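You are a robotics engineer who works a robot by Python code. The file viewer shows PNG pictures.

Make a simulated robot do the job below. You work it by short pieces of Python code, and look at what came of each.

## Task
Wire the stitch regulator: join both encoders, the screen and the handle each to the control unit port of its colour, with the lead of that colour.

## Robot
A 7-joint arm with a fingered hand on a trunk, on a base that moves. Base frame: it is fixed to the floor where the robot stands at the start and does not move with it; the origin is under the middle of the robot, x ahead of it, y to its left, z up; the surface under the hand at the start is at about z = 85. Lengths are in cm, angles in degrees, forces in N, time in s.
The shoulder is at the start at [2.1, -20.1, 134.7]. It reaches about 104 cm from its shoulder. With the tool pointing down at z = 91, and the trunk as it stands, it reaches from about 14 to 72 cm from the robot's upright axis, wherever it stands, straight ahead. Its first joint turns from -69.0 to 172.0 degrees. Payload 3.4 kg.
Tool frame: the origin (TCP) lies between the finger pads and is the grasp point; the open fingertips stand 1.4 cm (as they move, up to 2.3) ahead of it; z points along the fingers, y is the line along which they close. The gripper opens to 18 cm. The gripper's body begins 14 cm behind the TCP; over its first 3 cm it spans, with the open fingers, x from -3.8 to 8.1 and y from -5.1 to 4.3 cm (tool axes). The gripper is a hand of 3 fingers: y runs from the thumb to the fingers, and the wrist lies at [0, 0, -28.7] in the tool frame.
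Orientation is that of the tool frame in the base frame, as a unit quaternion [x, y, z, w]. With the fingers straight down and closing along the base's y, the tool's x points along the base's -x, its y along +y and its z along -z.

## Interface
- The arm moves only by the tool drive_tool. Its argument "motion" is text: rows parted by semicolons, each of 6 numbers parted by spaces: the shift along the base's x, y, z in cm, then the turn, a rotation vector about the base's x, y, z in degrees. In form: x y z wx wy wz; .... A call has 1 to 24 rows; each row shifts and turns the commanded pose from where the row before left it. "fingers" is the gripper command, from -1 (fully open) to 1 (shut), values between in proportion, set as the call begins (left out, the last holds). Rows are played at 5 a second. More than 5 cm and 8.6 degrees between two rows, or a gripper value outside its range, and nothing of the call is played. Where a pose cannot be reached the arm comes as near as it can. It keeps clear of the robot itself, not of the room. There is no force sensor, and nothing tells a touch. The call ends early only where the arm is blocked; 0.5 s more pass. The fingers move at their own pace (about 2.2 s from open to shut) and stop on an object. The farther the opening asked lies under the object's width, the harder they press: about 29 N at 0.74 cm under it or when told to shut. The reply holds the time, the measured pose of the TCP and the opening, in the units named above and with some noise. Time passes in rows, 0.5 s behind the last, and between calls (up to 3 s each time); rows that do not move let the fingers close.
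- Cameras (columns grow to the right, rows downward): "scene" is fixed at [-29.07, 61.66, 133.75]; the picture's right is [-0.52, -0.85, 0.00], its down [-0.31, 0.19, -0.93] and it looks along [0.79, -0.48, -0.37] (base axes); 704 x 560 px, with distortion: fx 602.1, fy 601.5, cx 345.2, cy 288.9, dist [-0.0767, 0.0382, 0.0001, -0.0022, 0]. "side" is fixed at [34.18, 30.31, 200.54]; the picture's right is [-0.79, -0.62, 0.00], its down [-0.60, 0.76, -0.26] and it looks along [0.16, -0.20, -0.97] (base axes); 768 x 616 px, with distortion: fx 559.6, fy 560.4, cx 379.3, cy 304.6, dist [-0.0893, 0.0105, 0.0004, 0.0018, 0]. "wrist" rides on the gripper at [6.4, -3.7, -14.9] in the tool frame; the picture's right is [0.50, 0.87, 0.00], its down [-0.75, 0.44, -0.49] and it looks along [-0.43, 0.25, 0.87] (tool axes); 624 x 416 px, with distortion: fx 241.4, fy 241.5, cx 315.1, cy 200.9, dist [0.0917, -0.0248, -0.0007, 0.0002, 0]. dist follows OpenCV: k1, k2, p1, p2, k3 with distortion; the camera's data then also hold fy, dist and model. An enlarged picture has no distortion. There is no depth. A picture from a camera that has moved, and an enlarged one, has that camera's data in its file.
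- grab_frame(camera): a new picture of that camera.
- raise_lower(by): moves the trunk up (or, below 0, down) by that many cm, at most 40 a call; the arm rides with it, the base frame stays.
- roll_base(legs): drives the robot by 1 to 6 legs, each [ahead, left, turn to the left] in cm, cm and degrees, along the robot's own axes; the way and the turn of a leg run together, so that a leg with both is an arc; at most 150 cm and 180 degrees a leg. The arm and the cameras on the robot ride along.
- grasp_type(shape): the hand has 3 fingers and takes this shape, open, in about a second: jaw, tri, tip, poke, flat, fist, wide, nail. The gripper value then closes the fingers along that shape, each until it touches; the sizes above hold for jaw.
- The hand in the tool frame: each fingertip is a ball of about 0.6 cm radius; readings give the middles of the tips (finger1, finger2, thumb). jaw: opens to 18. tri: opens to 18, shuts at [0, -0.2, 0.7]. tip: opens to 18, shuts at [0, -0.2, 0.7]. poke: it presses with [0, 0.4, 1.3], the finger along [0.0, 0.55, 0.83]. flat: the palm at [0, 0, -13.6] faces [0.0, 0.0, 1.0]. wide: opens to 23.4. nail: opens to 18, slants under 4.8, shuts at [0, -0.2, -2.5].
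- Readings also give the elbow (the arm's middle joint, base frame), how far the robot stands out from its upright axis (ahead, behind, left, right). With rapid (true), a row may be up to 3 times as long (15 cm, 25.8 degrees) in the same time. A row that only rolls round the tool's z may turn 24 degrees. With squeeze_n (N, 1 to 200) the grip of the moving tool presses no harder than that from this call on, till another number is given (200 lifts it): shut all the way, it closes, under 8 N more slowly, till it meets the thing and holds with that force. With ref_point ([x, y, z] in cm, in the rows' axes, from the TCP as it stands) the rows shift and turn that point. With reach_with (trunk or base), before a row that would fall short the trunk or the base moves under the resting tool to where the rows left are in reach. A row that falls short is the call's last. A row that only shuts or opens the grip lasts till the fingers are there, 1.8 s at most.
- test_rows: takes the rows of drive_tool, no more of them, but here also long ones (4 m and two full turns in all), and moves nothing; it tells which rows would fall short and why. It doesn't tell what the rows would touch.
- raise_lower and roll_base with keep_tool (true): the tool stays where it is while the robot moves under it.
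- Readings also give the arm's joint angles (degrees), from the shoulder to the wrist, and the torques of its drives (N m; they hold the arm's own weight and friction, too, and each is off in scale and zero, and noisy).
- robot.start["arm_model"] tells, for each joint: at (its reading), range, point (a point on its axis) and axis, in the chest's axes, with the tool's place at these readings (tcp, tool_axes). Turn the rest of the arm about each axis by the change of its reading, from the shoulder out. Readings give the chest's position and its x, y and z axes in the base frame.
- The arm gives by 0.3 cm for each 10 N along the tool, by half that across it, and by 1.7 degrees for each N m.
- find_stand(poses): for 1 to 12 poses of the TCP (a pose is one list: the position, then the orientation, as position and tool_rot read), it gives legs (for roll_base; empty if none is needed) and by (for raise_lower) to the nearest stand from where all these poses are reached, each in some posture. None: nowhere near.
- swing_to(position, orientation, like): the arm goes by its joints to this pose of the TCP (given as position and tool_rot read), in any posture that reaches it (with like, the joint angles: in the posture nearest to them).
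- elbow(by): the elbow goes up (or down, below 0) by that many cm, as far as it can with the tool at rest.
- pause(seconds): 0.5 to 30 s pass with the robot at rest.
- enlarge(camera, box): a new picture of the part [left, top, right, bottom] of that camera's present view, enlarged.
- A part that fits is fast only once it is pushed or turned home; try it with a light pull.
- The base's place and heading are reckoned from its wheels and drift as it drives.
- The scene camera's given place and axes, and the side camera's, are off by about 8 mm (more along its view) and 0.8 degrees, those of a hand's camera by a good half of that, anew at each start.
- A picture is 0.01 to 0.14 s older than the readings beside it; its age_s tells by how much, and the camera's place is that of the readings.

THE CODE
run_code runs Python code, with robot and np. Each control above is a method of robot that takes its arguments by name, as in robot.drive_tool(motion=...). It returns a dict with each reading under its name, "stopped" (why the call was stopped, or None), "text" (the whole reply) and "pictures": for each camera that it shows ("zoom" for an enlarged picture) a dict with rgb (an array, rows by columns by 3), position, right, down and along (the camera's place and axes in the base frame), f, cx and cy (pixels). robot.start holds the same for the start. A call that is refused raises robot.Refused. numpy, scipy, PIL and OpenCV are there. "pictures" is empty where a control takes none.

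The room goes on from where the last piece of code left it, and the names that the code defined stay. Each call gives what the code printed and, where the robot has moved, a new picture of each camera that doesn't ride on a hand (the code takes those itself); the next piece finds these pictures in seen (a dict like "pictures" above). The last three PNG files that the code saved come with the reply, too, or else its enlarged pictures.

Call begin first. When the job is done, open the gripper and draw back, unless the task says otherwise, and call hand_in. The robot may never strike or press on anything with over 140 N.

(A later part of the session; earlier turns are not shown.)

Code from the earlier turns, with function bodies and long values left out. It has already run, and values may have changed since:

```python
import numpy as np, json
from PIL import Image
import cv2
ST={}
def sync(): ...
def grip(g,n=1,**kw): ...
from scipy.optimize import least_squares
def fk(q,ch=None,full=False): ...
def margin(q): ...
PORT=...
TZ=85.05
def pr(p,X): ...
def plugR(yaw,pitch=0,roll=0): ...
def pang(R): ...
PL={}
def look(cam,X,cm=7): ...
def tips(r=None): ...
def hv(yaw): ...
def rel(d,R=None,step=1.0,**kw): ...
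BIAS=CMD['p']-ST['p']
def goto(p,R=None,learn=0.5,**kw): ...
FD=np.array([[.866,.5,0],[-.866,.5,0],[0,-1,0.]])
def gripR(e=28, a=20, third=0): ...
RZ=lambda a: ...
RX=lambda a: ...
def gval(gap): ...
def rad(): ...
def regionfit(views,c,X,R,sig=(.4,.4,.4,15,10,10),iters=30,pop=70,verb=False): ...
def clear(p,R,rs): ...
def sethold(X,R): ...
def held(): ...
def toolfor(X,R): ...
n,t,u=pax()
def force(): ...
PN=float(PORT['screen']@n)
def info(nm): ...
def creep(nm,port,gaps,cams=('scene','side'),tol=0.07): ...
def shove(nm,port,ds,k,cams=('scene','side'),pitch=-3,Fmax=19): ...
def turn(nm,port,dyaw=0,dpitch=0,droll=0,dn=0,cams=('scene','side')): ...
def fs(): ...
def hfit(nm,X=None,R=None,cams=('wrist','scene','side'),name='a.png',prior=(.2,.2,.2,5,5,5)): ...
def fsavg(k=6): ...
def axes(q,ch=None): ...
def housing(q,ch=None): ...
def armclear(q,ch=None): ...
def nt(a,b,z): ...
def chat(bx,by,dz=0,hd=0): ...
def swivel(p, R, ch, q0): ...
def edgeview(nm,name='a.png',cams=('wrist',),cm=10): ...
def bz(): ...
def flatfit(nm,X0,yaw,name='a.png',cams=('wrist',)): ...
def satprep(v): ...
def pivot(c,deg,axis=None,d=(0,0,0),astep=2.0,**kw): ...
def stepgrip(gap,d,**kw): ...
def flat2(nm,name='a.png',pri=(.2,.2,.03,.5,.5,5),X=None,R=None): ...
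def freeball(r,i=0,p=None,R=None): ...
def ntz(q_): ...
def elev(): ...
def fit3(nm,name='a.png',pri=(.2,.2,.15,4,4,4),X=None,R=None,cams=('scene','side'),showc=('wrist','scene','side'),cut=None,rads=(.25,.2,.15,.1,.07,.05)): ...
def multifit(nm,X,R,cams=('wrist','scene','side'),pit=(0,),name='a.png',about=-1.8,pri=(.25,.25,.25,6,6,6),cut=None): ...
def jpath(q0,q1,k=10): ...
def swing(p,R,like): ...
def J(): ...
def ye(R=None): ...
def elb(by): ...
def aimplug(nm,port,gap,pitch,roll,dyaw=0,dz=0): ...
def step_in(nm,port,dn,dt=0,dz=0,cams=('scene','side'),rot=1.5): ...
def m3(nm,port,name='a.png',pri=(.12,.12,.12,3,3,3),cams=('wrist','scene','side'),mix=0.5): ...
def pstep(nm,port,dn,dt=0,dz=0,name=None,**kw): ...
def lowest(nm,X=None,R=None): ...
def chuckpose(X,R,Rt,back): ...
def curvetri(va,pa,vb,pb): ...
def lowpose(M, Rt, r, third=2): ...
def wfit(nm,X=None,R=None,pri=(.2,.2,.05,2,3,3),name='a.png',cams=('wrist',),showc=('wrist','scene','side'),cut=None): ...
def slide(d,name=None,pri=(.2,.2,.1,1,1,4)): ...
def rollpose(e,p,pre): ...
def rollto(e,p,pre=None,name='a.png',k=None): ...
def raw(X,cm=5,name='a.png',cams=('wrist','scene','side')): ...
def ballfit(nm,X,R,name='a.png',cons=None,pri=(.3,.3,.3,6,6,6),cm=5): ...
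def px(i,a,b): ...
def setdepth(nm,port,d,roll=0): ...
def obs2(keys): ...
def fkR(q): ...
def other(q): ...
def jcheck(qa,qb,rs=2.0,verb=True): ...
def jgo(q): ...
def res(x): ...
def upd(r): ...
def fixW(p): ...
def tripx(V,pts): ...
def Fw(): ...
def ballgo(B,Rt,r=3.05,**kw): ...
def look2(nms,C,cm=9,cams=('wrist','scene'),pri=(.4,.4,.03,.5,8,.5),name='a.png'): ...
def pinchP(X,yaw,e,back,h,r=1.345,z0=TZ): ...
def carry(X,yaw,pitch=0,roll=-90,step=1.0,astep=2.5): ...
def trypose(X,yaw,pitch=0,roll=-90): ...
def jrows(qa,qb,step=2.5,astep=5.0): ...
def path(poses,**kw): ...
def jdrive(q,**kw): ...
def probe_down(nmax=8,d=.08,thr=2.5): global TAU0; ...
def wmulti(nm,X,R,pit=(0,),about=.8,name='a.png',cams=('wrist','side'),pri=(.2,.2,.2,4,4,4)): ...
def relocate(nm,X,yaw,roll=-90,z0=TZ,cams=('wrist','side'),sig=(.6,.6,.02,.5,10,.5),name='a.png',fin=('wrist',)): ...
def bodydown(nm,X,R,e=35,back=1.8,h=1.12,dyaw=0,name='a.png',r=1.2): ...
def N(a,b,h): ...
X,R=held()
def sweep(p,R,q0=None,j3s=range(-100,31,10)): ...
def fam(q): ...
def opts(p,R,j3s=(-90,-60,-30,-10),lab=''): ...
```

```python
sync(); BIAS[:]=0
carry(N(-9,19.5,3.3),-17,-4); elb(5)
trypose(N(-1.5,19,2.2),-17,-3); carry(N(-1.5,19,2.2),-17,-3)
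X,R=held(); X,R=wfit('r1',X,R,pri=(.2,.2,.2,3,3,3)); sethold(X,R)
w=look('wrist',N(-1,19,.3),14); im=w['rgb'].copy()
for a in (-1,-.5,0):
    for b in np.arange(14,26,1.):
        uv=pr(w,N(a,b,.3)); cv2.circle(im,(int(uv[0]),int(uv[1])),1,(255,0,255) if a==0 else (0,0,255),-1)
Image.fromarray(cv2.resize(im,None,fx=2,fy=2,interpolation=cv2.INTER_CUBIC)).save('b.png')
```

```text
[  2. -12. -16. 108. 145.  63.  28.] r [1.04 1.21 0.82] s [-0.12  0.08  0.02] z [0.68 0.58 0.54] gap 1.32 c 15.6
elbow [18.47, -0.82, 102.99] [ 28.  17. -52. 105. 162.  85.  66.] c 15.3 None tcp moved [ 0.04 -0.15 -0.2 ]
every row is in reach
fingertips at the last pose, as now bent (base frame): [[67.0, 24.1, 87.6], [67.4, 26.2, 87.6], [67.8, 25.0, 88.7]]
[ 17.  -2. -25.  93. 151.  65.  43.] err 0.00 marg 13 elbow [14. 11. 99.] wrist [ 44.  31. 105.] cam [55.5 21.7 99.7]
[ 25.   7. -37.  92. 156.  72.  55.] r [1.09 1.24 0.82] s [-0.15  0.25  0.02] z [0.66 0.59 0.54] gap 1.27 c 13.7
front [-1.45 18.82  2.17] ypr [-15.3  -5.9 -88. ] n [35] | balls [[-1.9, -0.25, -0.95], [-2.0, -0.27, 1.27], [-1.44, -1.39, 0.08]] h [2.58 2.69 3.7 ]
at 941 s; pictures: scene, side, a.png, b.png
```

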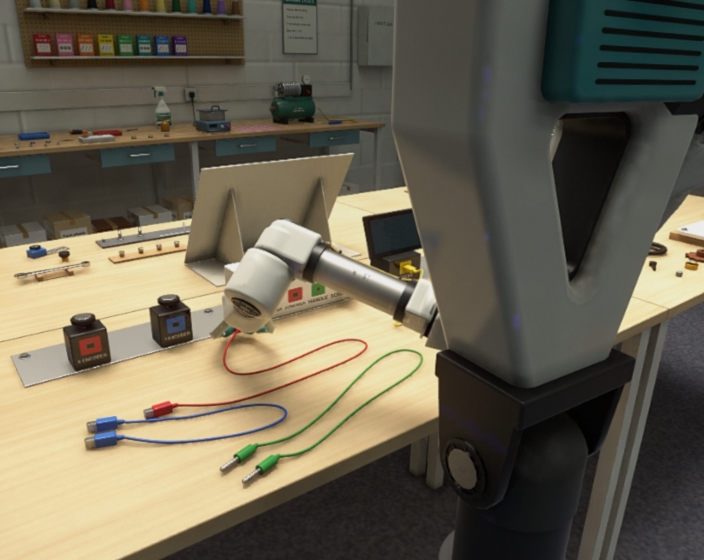

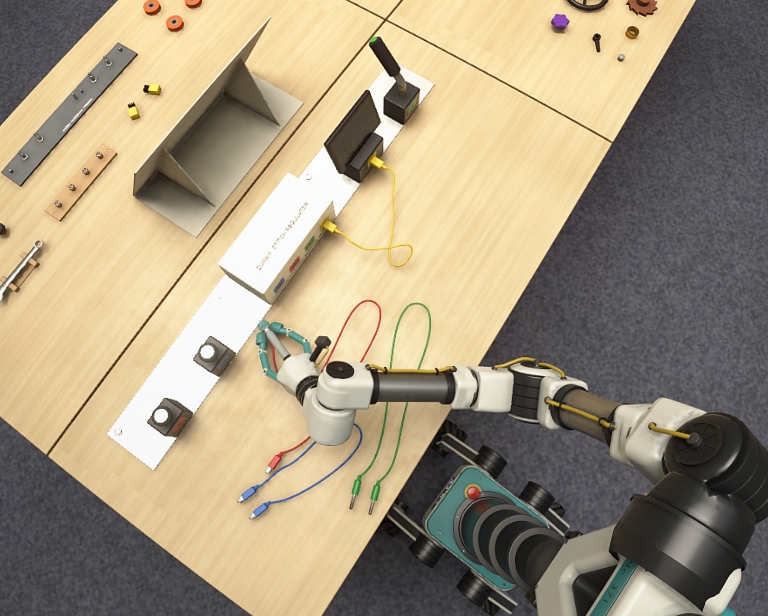

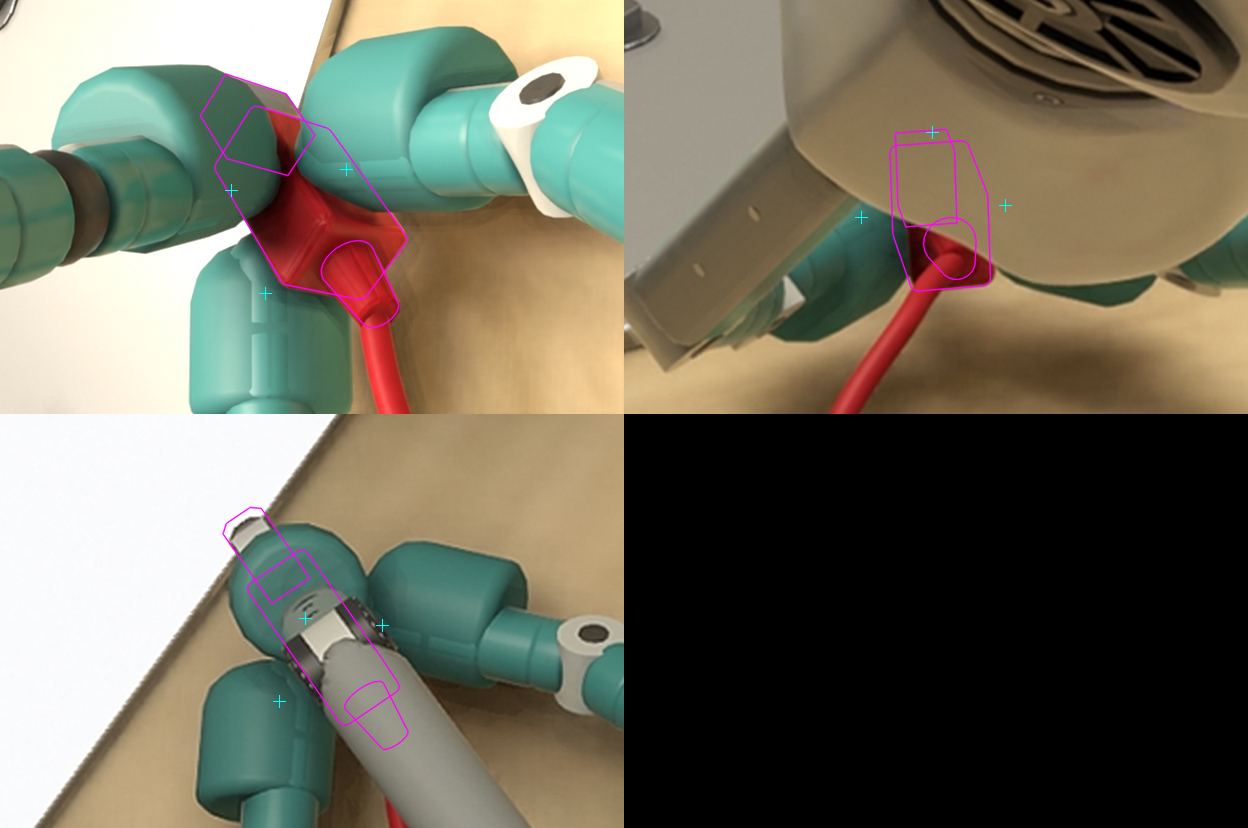

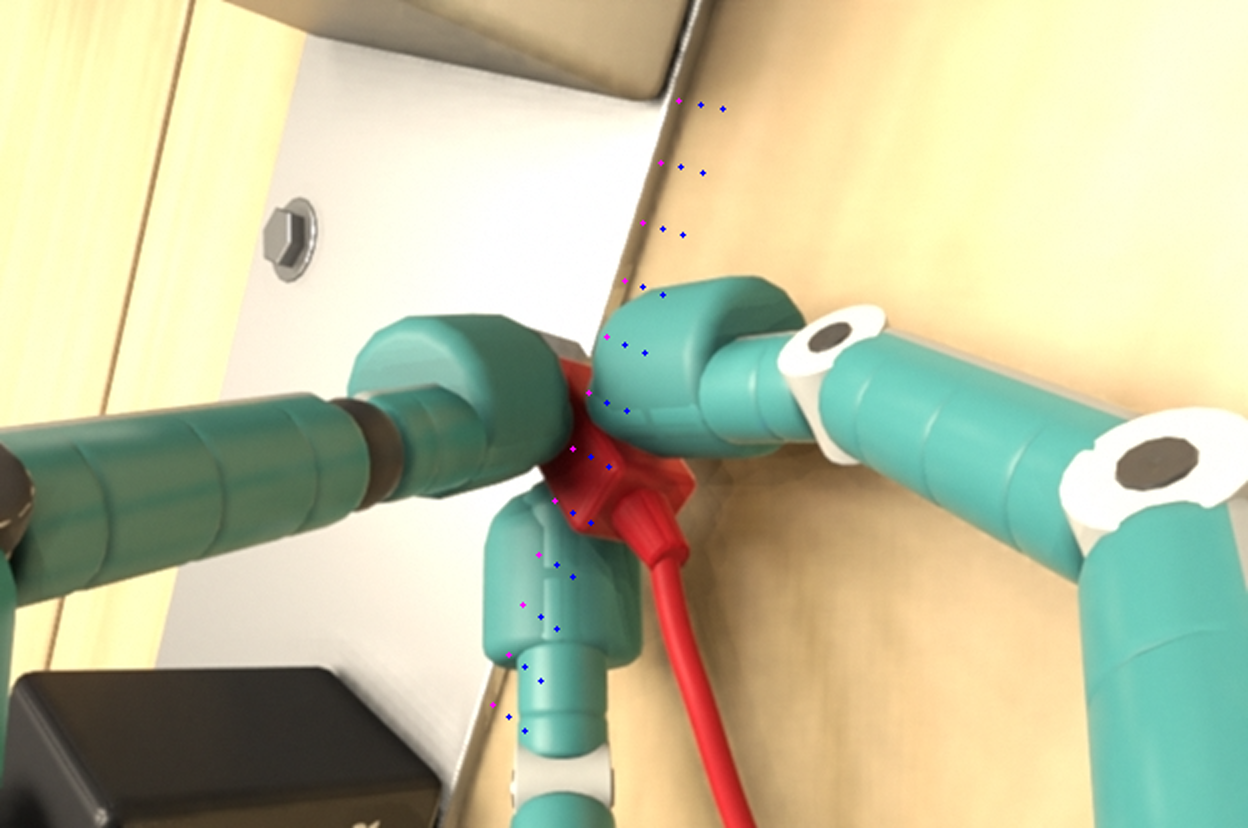

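```python
carry(N(2.0,19,1.9),-15,-1,-89,step=.6)
X,R=held(); X,R=wfit('r1',X,R,pri=(.15,.15,.15,3,3,3),name=None); sethold(X,R)
carry(N(2.05,19,1.3),-15,-0.5,-89.5,step=.25)
X,R=held(); X,R=wfit('r1',X,R,pri=(.15,.15,.1,3,3,3),name=None); sethold(X,R); print(lowest('r1'))
TAU0=np.array(ST['r']['joint torques'])
rel(-u*(lowest('r1')-.33),step=.08); print(force(),fs())
X,R=held(); X,R=wfit('r1',X,R,pri=(.15,.15,.1,3,3,3)); print(lowest('r1'),ye())
```

```text
[ 27.   4. -38.  85. 150.  66.  58.] r [1.09 1.18 0.82] s [-0.15  0.12  0.02] z [0.66 0.58 0.54] gap 1.27 c 11.0
front [ 1.83 18.96  1.67] ypr [-14.4  -1.8 -89.9] n [30] | balls [[-1.78, -0.29, -0.98], [-1.89, -0.27, 1.12], [-1.32, -1.44, 0.03]] h [2.01 2.   3.16]
[ 26.   4. -38.  83. 148.  65.  60.] r [1.09 1.18 0.82] s [-0.15  0.12  0.02] z [0.66 0.58 0.54] gap 1.27 c 10.2
front [ 2.11 18.93  1.31] ypr [-15.2  -0.9 -89.6] n [31] | balls [[-1.73, -0.3, -0.9], [-1.85, -0.28, 1.2], [-1.28, -1.46, 0.11]] h [1.63 1.62 2.78]
0.5227201849692023
[-1.9 -0.6 -0.8] r [1.02 1.17 0.82] s [-0.2   0.09  0.02] z [0.55 0.59 0.54] gap 1.29
front [ 2.09 18.99  1.03] ypr [ -8.8  -6.4 -86.6] n [21] | balls [[-1.96, -0.26, -0.69], [-1.78, -0.0, 1.34], [-1.45, -1.3, 0.27]] h [1.47 1.31 2.5 ]
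0.2403067501512055 [-14.5  27.9]
at 945 s; pictures: scene, side, a.png
```

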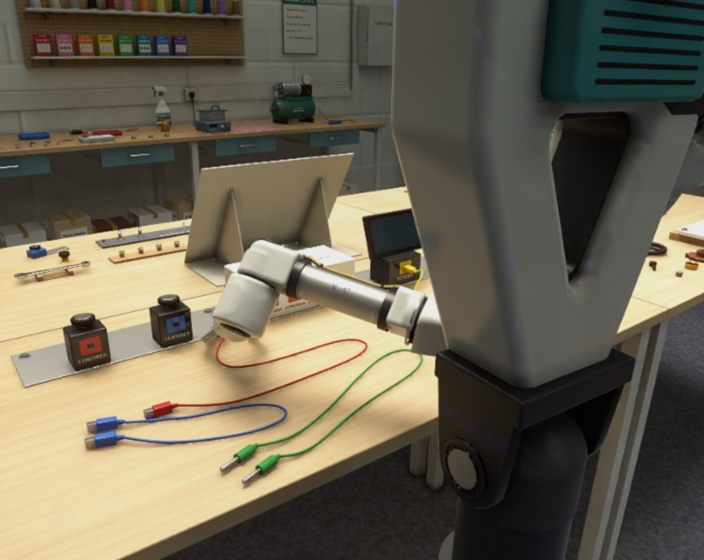

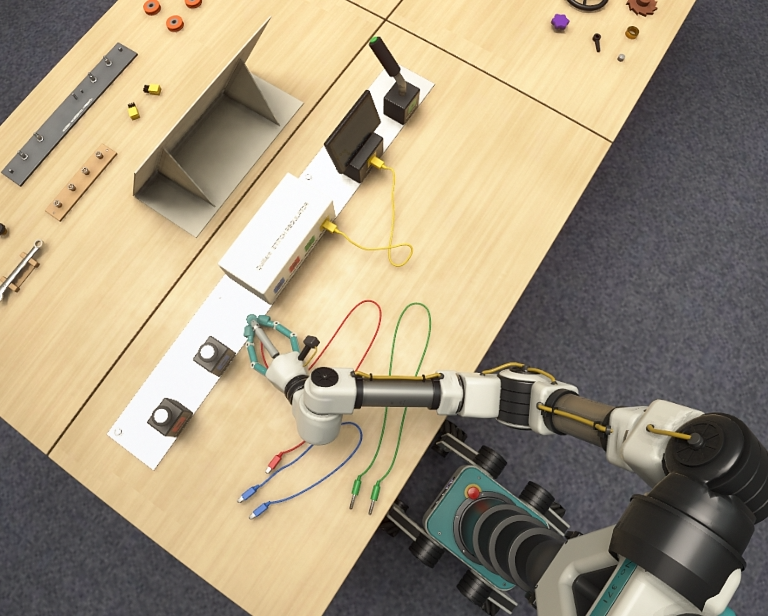

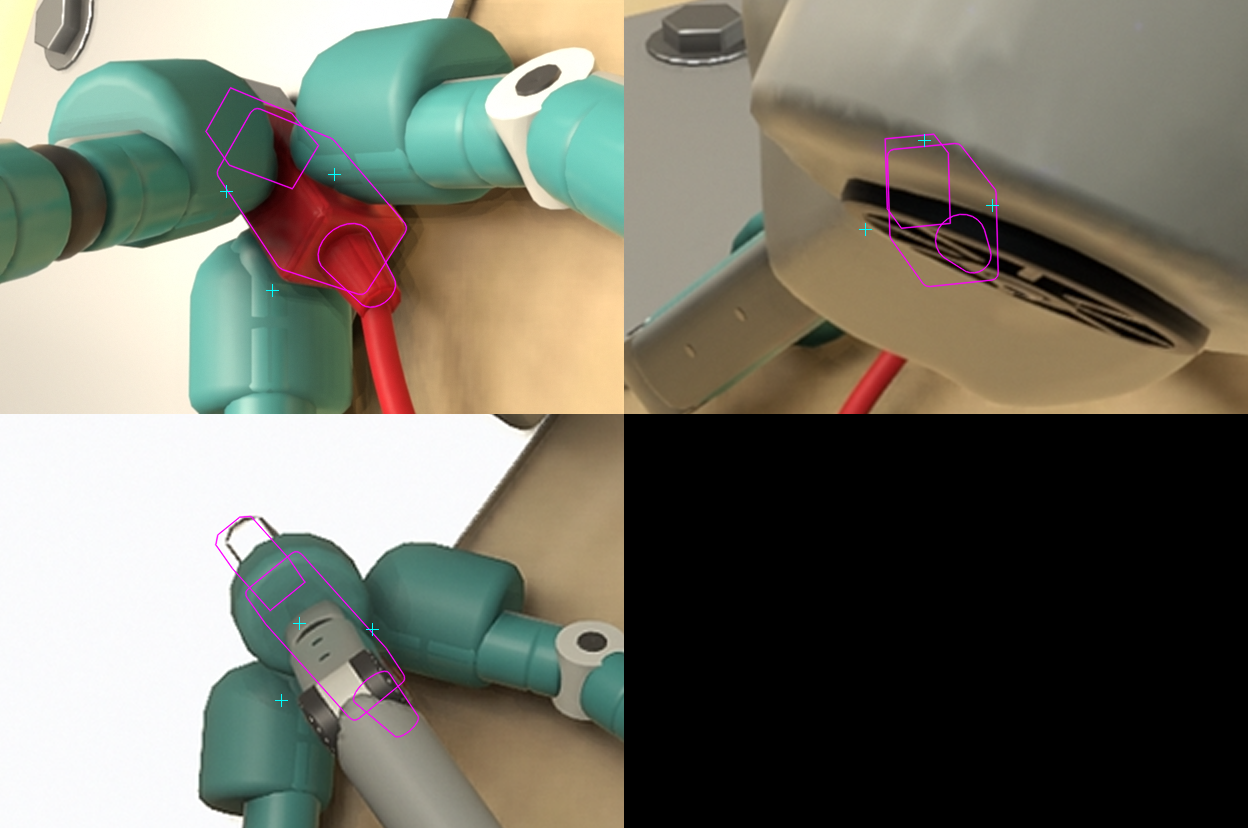

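```python
X,R=held(); X[2]=TZ+1.085; R=plugR(-15,0,-90); PL['r1']=(X,R)
grip(gval(1.8),4,squeeze_n=5); print(fs())
X,R=wfit('r1',X,R,pri=(.15,.15,.03,1,3,1),name=None)
rel(-hv(-15)*1.0,step=.2)
X,R=wfit('r1',X,R,pri=(.15,.15,.03,1,3,1)); print(fs())
```

```text
gap 1.75 tips [[1.23, 0.42, 0.58], [-1.28, 0.45, 0.74], [-0.01, -1.02, 0.5]] pos [np.float64(70.58730188292567), np.float64(26.04497373149791), np.float64(87.05218419034485)]
r [1.28 1.33 1.02] s [-0.25  0.25 -0.01] z [0.58 0.74 0.5 ] gap 1.75
front [ 2.15 19.01  1.18] ypr [ -7.8   0.2 -89.5] n [41] | balls [[-2.03, -0.19, -0.95], [-1.6, -0.08, 1.52], [-1.28, -1.49, 0.21]] h [1.35 1.27 2.67]
front [ 2.15 19.05  1.18] ypr [ -6.    0.2 -89.5] n [6] | balls [[-2.93, -0.2, -0.79], [-2.43, -0.09, 1.67], [-2.15, -1.51, 0.35]] h [1.36 1.27 2.68]
r [1.28 1.33 1.02] s [-0.25  0.25 -0.01] z [0.58 0.74 0.5 ] gap 1.75
at 948 s; pictures: scene, side, a.png
```

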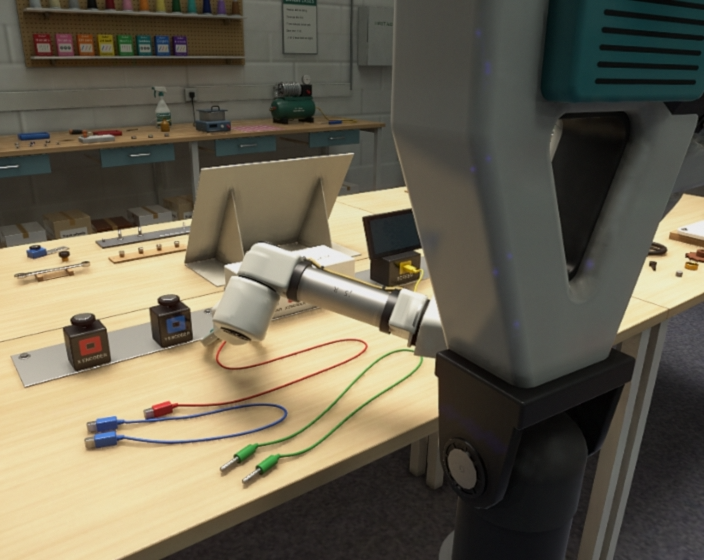

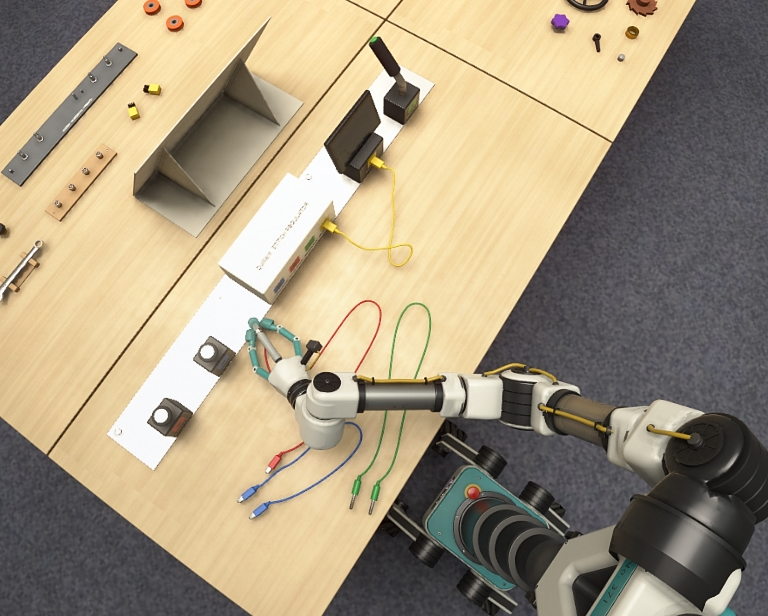

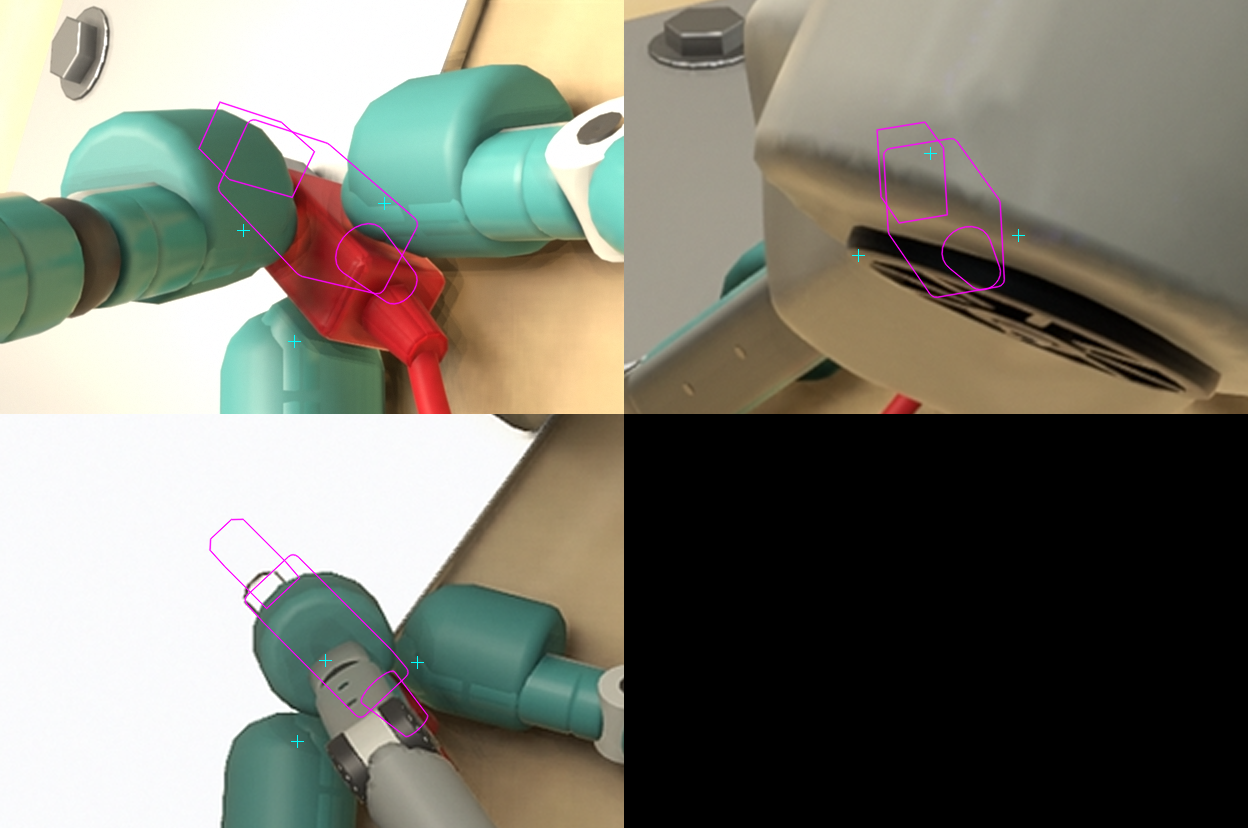

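```python
X,R=PL['r1']; X=X-hv(-15)*1.0
V=[look('wrist',X-R.apply([1.5,0,0]),8)]
X,R=regionfit(V,'r',X,R,(.3,.3,.05,3,6,3),iters=16,pop=60)
X,R=wfit('r1',X,R,pri=(.15,.15,.05,3,3,3)); print(fs())
w=robot.grab_frame(camera='wrist')['pictures']['wrist']['rgb']; Image.fromarray(cv2.resize(w,None,fx=2,fy=2,interpolation=cv2.INTER_CUBIC)).save('b.png')
```

```text
front [ 1.19 19.5   1.22] ypr [ -8.1   1.2 -89.4] n [37] | balls [[-1.86, -0.2, -1.12], [-1.45, -0.07, 1.36], [-1.1, -1.49, 0.05]] h [1.36 1.27 2.68]
r [1.28 1.33 1.02] s [-0.25  0.25 -0.01] z [0.58 0.74 0.5 ] gap 1.75
at 948 s; pictures: a.png, b.png
```

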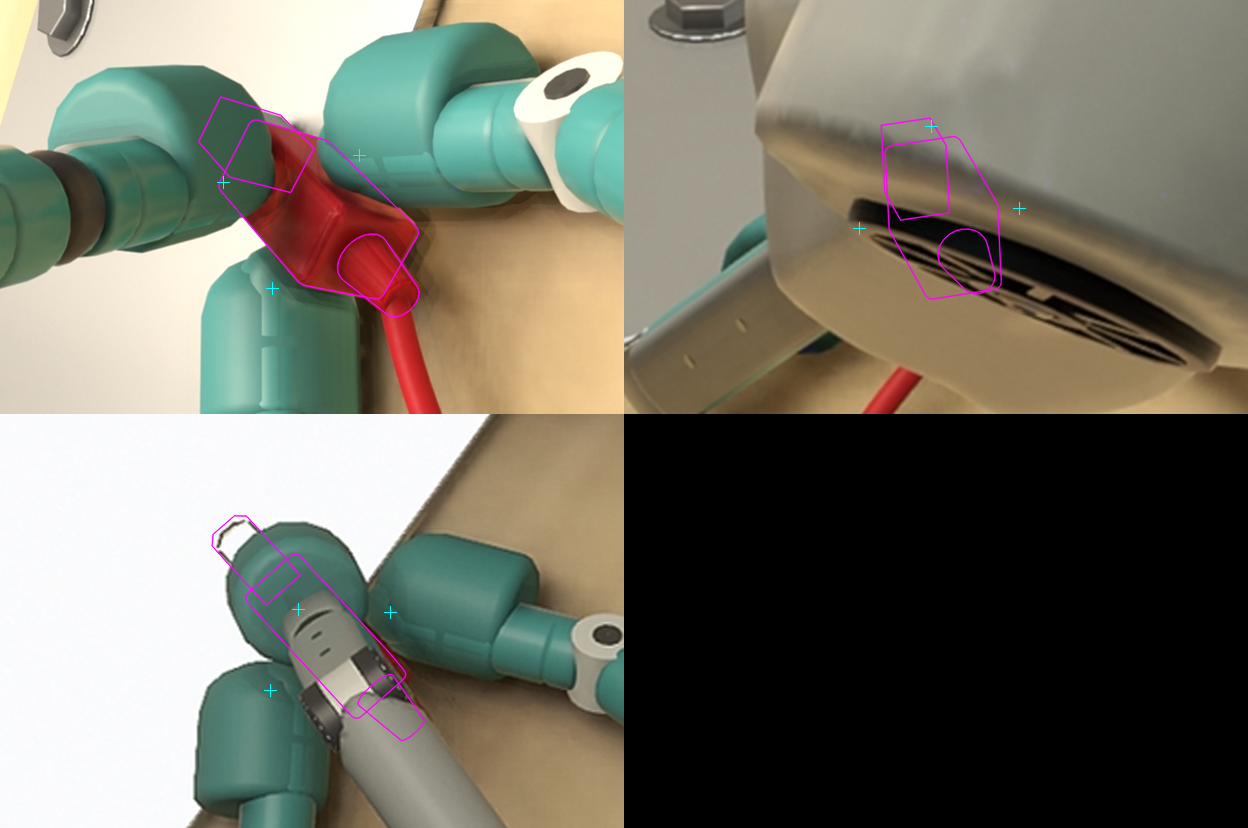

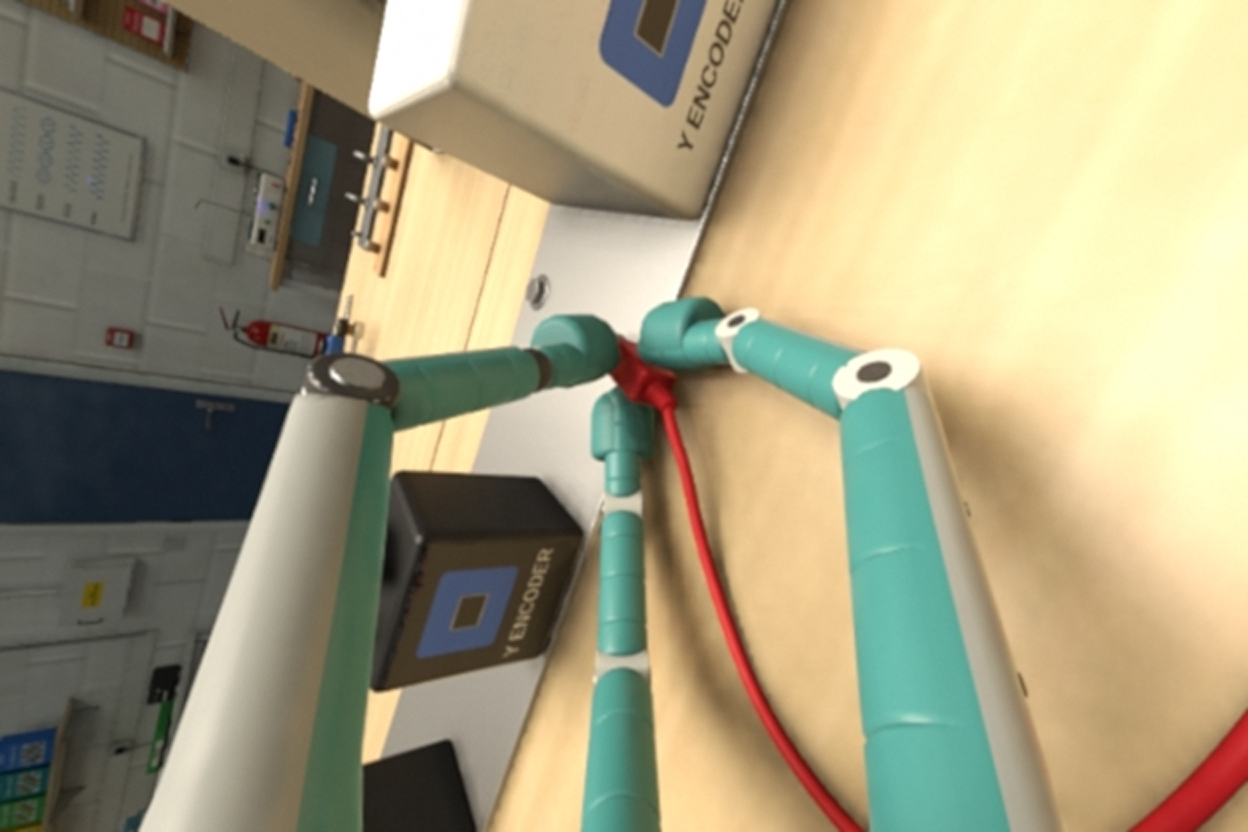

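```python
X,R=PL['r1']; rel(hv(-15)*1.15,step=.2); X=X+hv(-15)*1.15
X,R=wfit('r1',X,R,pri=(.15,.15,.05,2,3,2),name=None)
grip(gval(2.5),4,squeeze_n=5); print(fs())
X,R=relocate('r1',X,pang(R)[0]+5,z0=TZ+.35,cams=('wrist',),sig=(.4,.4,.03,.5,10,.5))
```

```text
front [ 2.32 19.06  1.32] ypr [ -7.    0.1 -86.5] n [46] | balls [[-1.8, -0.14, -1.22], [-1.34, 0.1, 1.24], [-1.03, -1.38, -0.0]] h [1.38 1.3  2.7 ]
gap 2.55 tips [[1.48, 0.83, 0.69], [-1.59, 0.78, 0.7], [0.07, -1.77, 0.55]] pos [np.float64(70.97730188292567), np.float64(25.824973731497913), np.float64(87.19218419034485)]
r [1.7  1.77 1.77] s [-0.02  0.12  0.07] z [0.69 0.7  0.55] gap 2.55
front [ 2.28 19.2   1.28] ypr [  0.6   0.5 -90.9] n [85] | balls [[-2.03, 0.2, -1.28], [-1.2, 0.1, 1.68], [-0.6, -2.17, -0.26]] h [1.07 1.14 3.45]
at 951 s; pictures: scene, side, a.png
```

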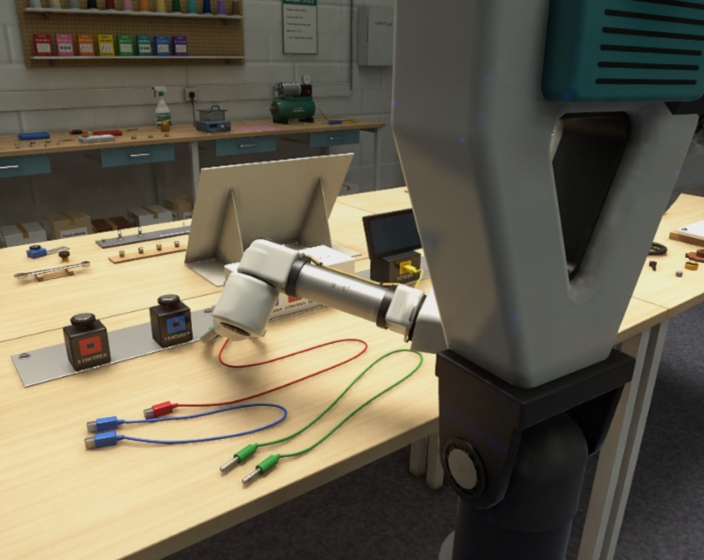

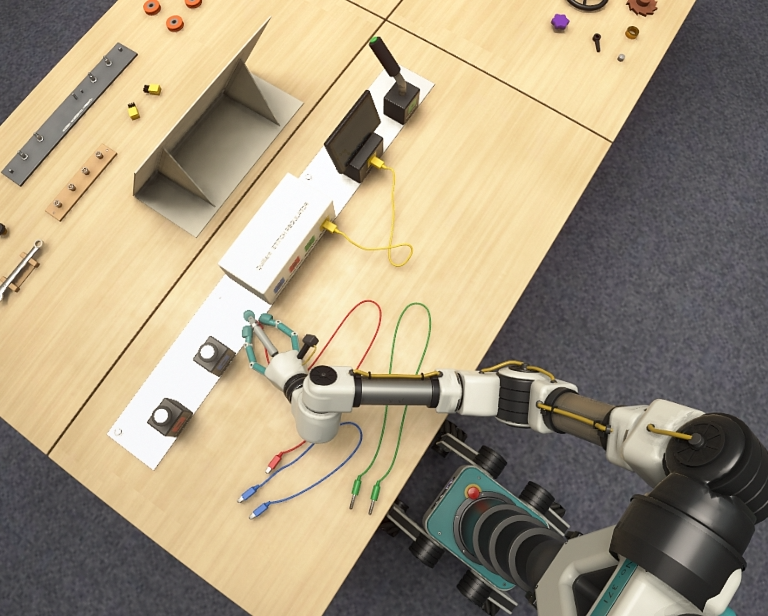

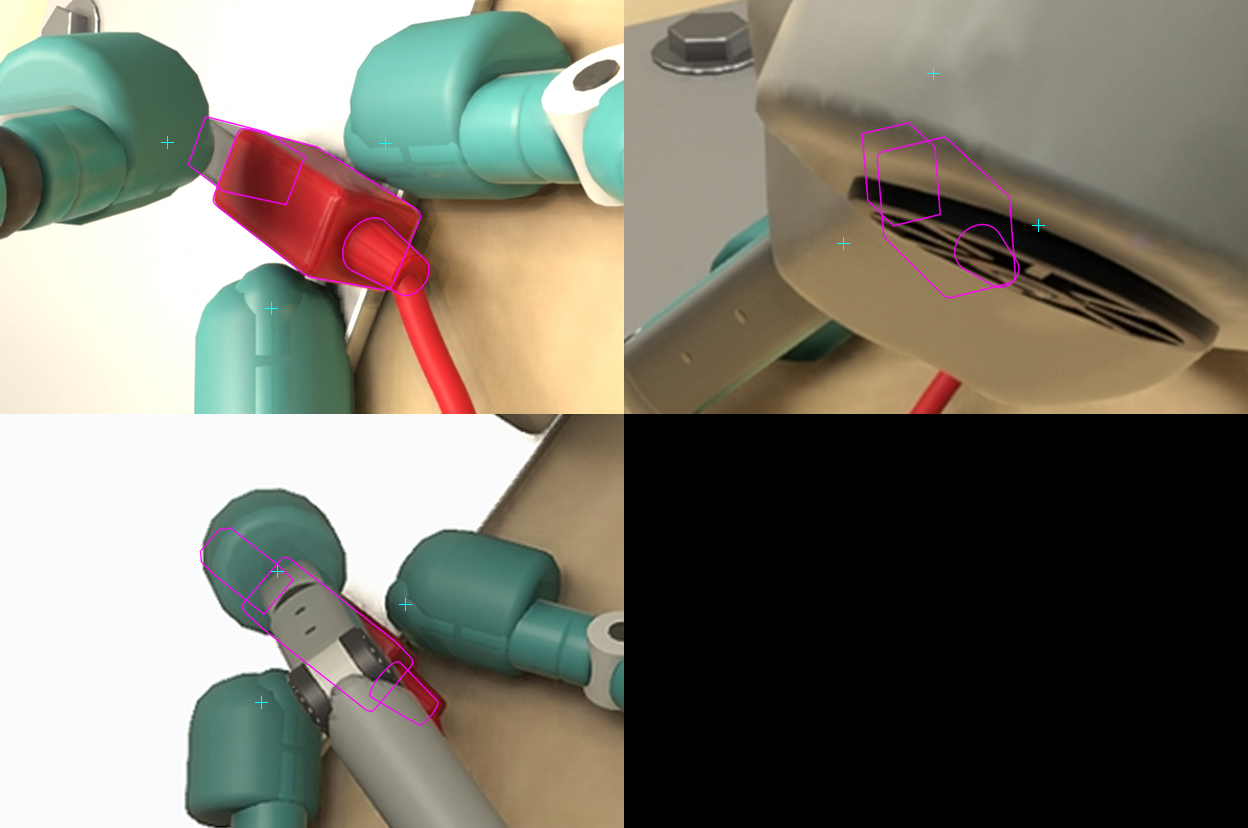

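```python
def lowM(): return tips()[:2].mean(0)
def lowgo(M,Rt,**kw):
    loc=np.array(ST['r']['fingertips'])[:2].mean(0); goto(np.array(M)-Rt.apply(loc),Rt,**kw)
X,R=PL['r1']; yw=pang(R)[0]
M=X-hv(yw)*2.5; M[2]=TZ+1.15
lowgo(M,RZ(-11)*gripR(27,0,2),step=.2,astep=1.5); X,R=wfit('r1',X,R,pri=(.2,.2,.03,1,5,1),name=None); yw=pang(R)[0]
M=X-hv(yw)*3.6; M[2]=TZ+1.1
lowgo(M,RZ(-6)*gripR(25,0,2),step=.2,astep=1.5); X,R=wfit('r1',X,R,pri=(.2,.2,.03,1,5,1)); print(J().round(),clear(ST['p'],ST['R'],rad()))
```

```text
front [ 2.18 19.2   1.25] ypr [  1.4  -1.1 -90. ] n [74] | balls [[-2.7, 0.06, -1.64], [-2.03, 0.33, 1.54], [-1.4, -2.27, -0.37]] h [1.23 0.96 3.54]
front [ 2.   19.11  1.21] ypr [  3.2  -2.  -88.6] n [78] | balls [[-3.68, 0.43, -1.38], [-3.1, 0.43, 1.9], [-2.3, -2.13, 0.15]] h [0.88 0.93 3.42]
[ 23.  11. -40.  90. 152.  58.  58.] balls [0.26 0.27 2.83] knuckles [ 1.37  1.35 10.16] cam 9.5 wrist 6.2
at 954 s; pictures: scene, side, a.png
```

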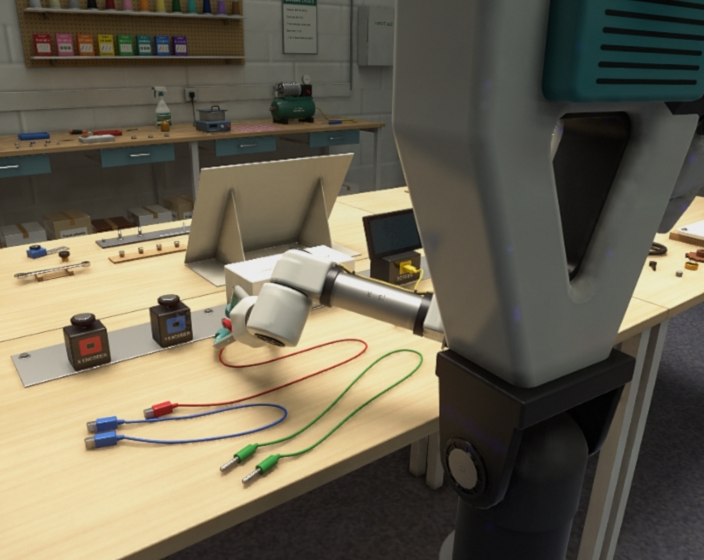

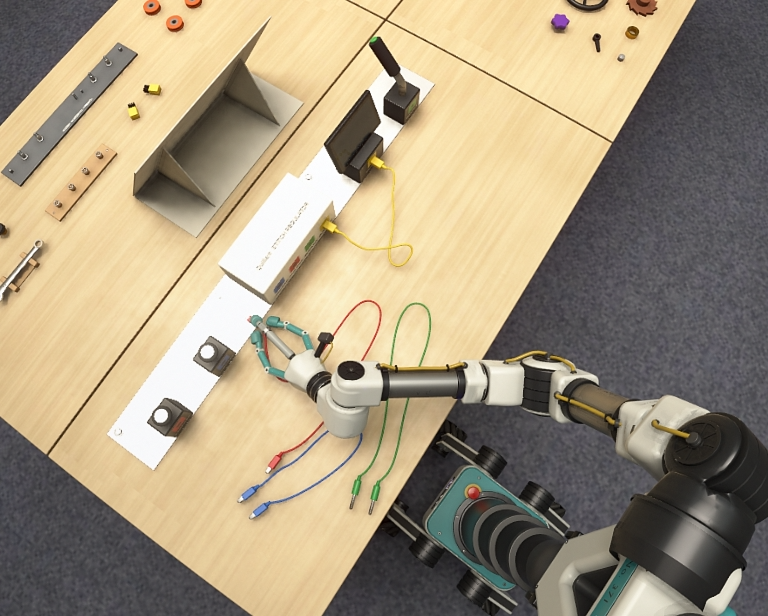

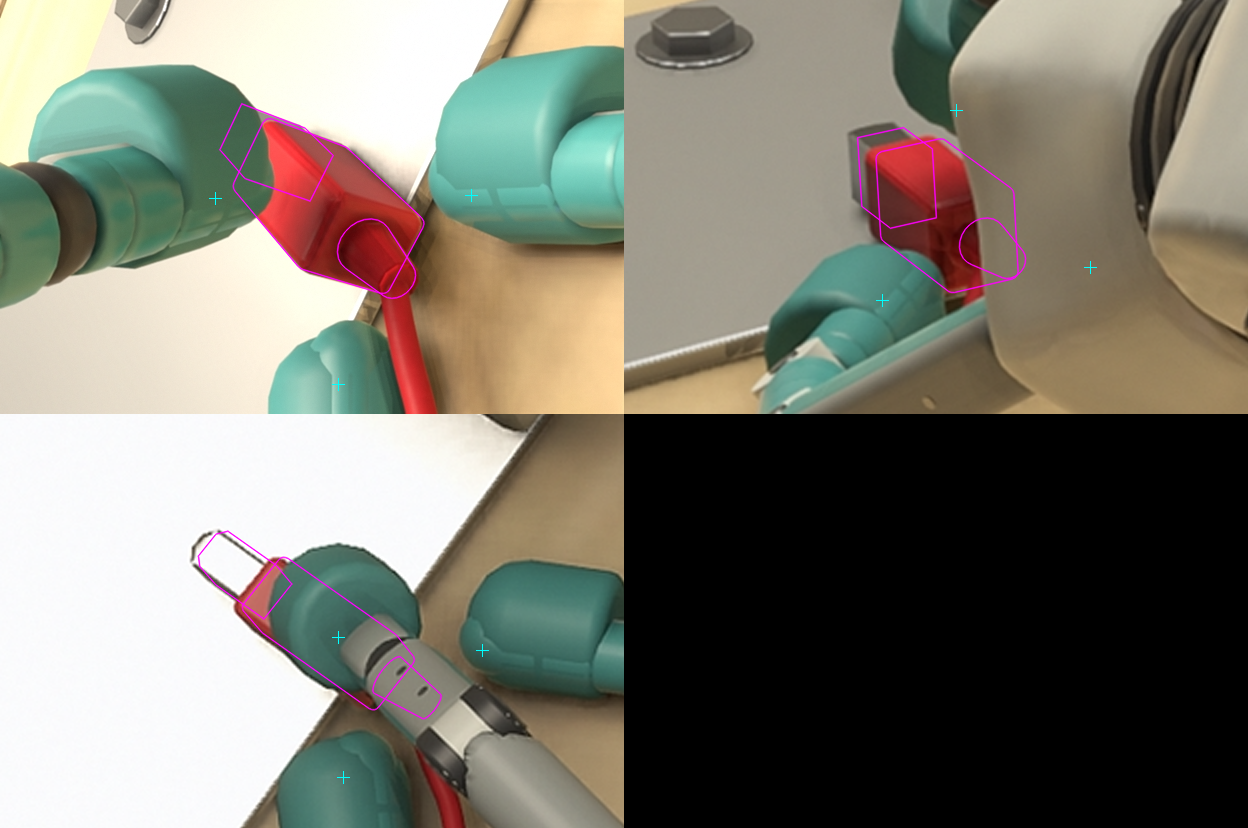

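```python
def tcp_for(M,Rt,r): return lowpose(M,Rt,r)
X,R=PL['r1']; yw=pang(R)[0]; Rt=RZ(0)*gripR(23,0,2)
M=X-hv(yw)*3.65+np.cross(u,hv(yw))*0.05; M[2]=TZ+0.85
lowgo(M,Rt,step=.15,astep=1.5); print(J().round(),clear(ST['p'],ST['R'],rad()))
X,R=wfit('r1',X,R,pri=(.15,.15,.03,1,3,1),name=None); yw=pang(R)[0]
TAU0=np.array(ST['r']['joint torques'])
upv=Rt.apply(FD[2])
stepgrip(1.7,-upv*0.25); X,R=wfit('r1',X,R,pri=(.15,.15,.03,1,3,1))
```

```text
[ 23.  16. -42.  92. 155.  52.  57.] balls [0.41 0.41 3.01] knuckles [ 1.22  1.16 10.14] cam 9.1 wrist 5.3
front [ 2.07 19.11  1.26] ypr [  5.7  -0.9 -89.1] n [76] | balls [[-3.96, 0.28, -1.6], [-3.58, 0.28, 1.71], [-2.72, -2.3, 0.01]] h [1.02 1.07 3.61]
r [1.43 1.38 1.52] s [-0.09  0.02  0.01] z [0.65 0.63 0.69] gap 1.71 [-0.8 -1.   0.3]
    balls n,t,z [[-1.74, 17.86, -8.31], [-1.55, 20.34, -8.35], [-0.75, 19.06, -6.35]]
front [ 2.01 19.29  1.27] ypr [ 10.4  -1.1 -89.9] n [46] | balls [[-3.86, 0.35, -1.07], [-3.44, 0.38, 1.38], [-2.79, -1.63, 0.03]] h [0.99 0.95 2.95]
at 956 s; pictures: scene, side, a.png
```

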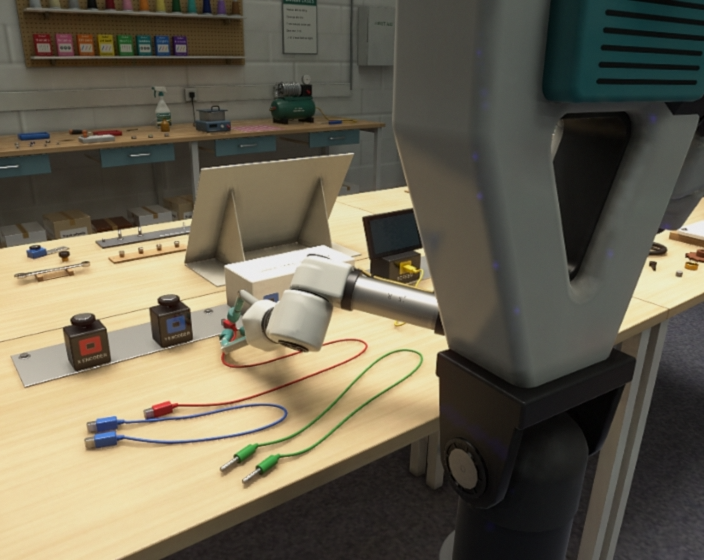

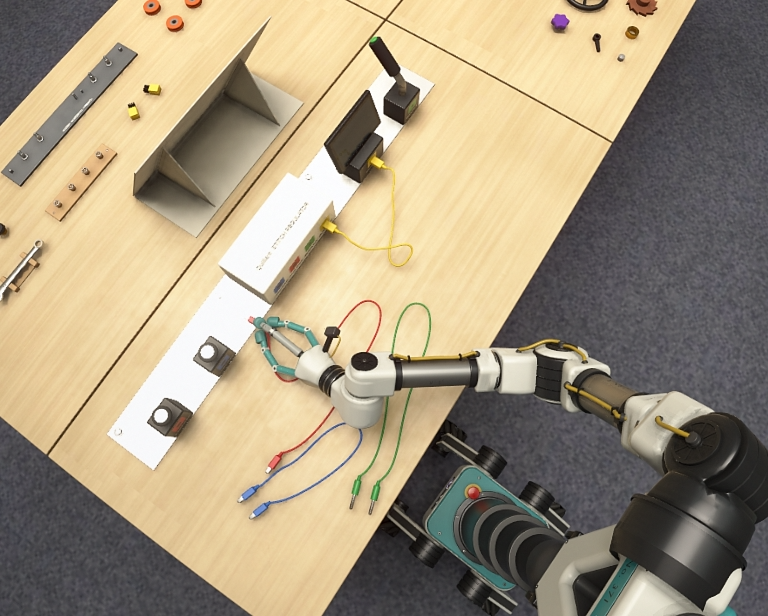

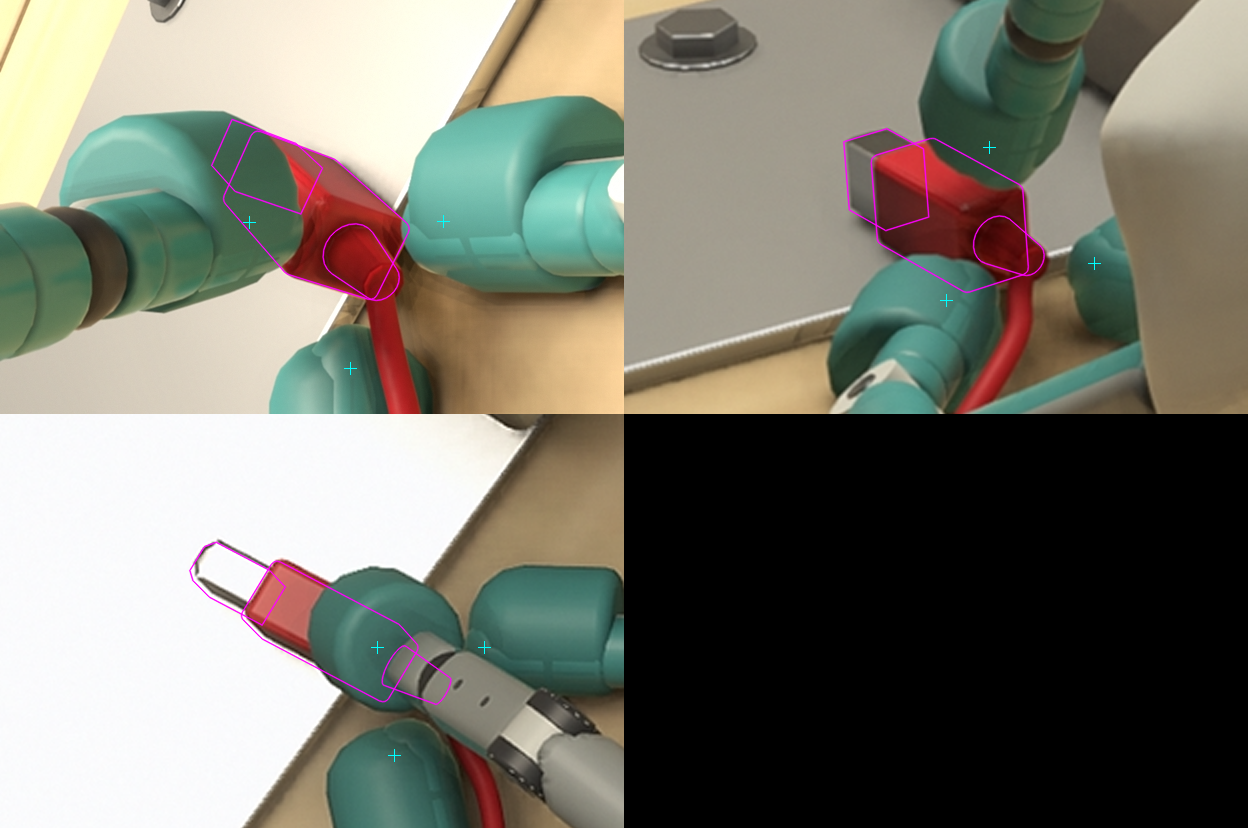

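```python
rel(hv(5)*0.2-t*0.1-u*0.15,step=.1); print(force(),bz())
stepgrip(0.95,-upv*0.25); X,R=wfit('r1',X,R,pri=(.15,.15,.05,2,3,2))
```

```text
[ 1.4 -0.7 -2.8] balls n,t,z [[-1.61, 17.74, -8.56], [-1.32, 20.42, -8.64], [-0.61, 19.1, -6.52]]
r [0.83 0.74 0.93] s [-0.12  0.04 -0.04] z [0.49 0.56 0.6 ] gap 1.36 [ 0.3  0.6 -3.5]
    balls n,t,z [[-1.79, 18.38, -8.34], [-1.61, 19.81, -8.39], [-1.14, 19.15, -7.25]]
front [ 1.95 19.17  1.34] ypr [ 11.9   3.3 -93. ] n [19] | balls [[-3.82, 0.18, -0.33], [-3.47, 0.18, 1.07], [-3.02, -0.91, 0.3]] h [0.96 0.91 2.05]
at 959 s; pictures: scene, side, a.png
```

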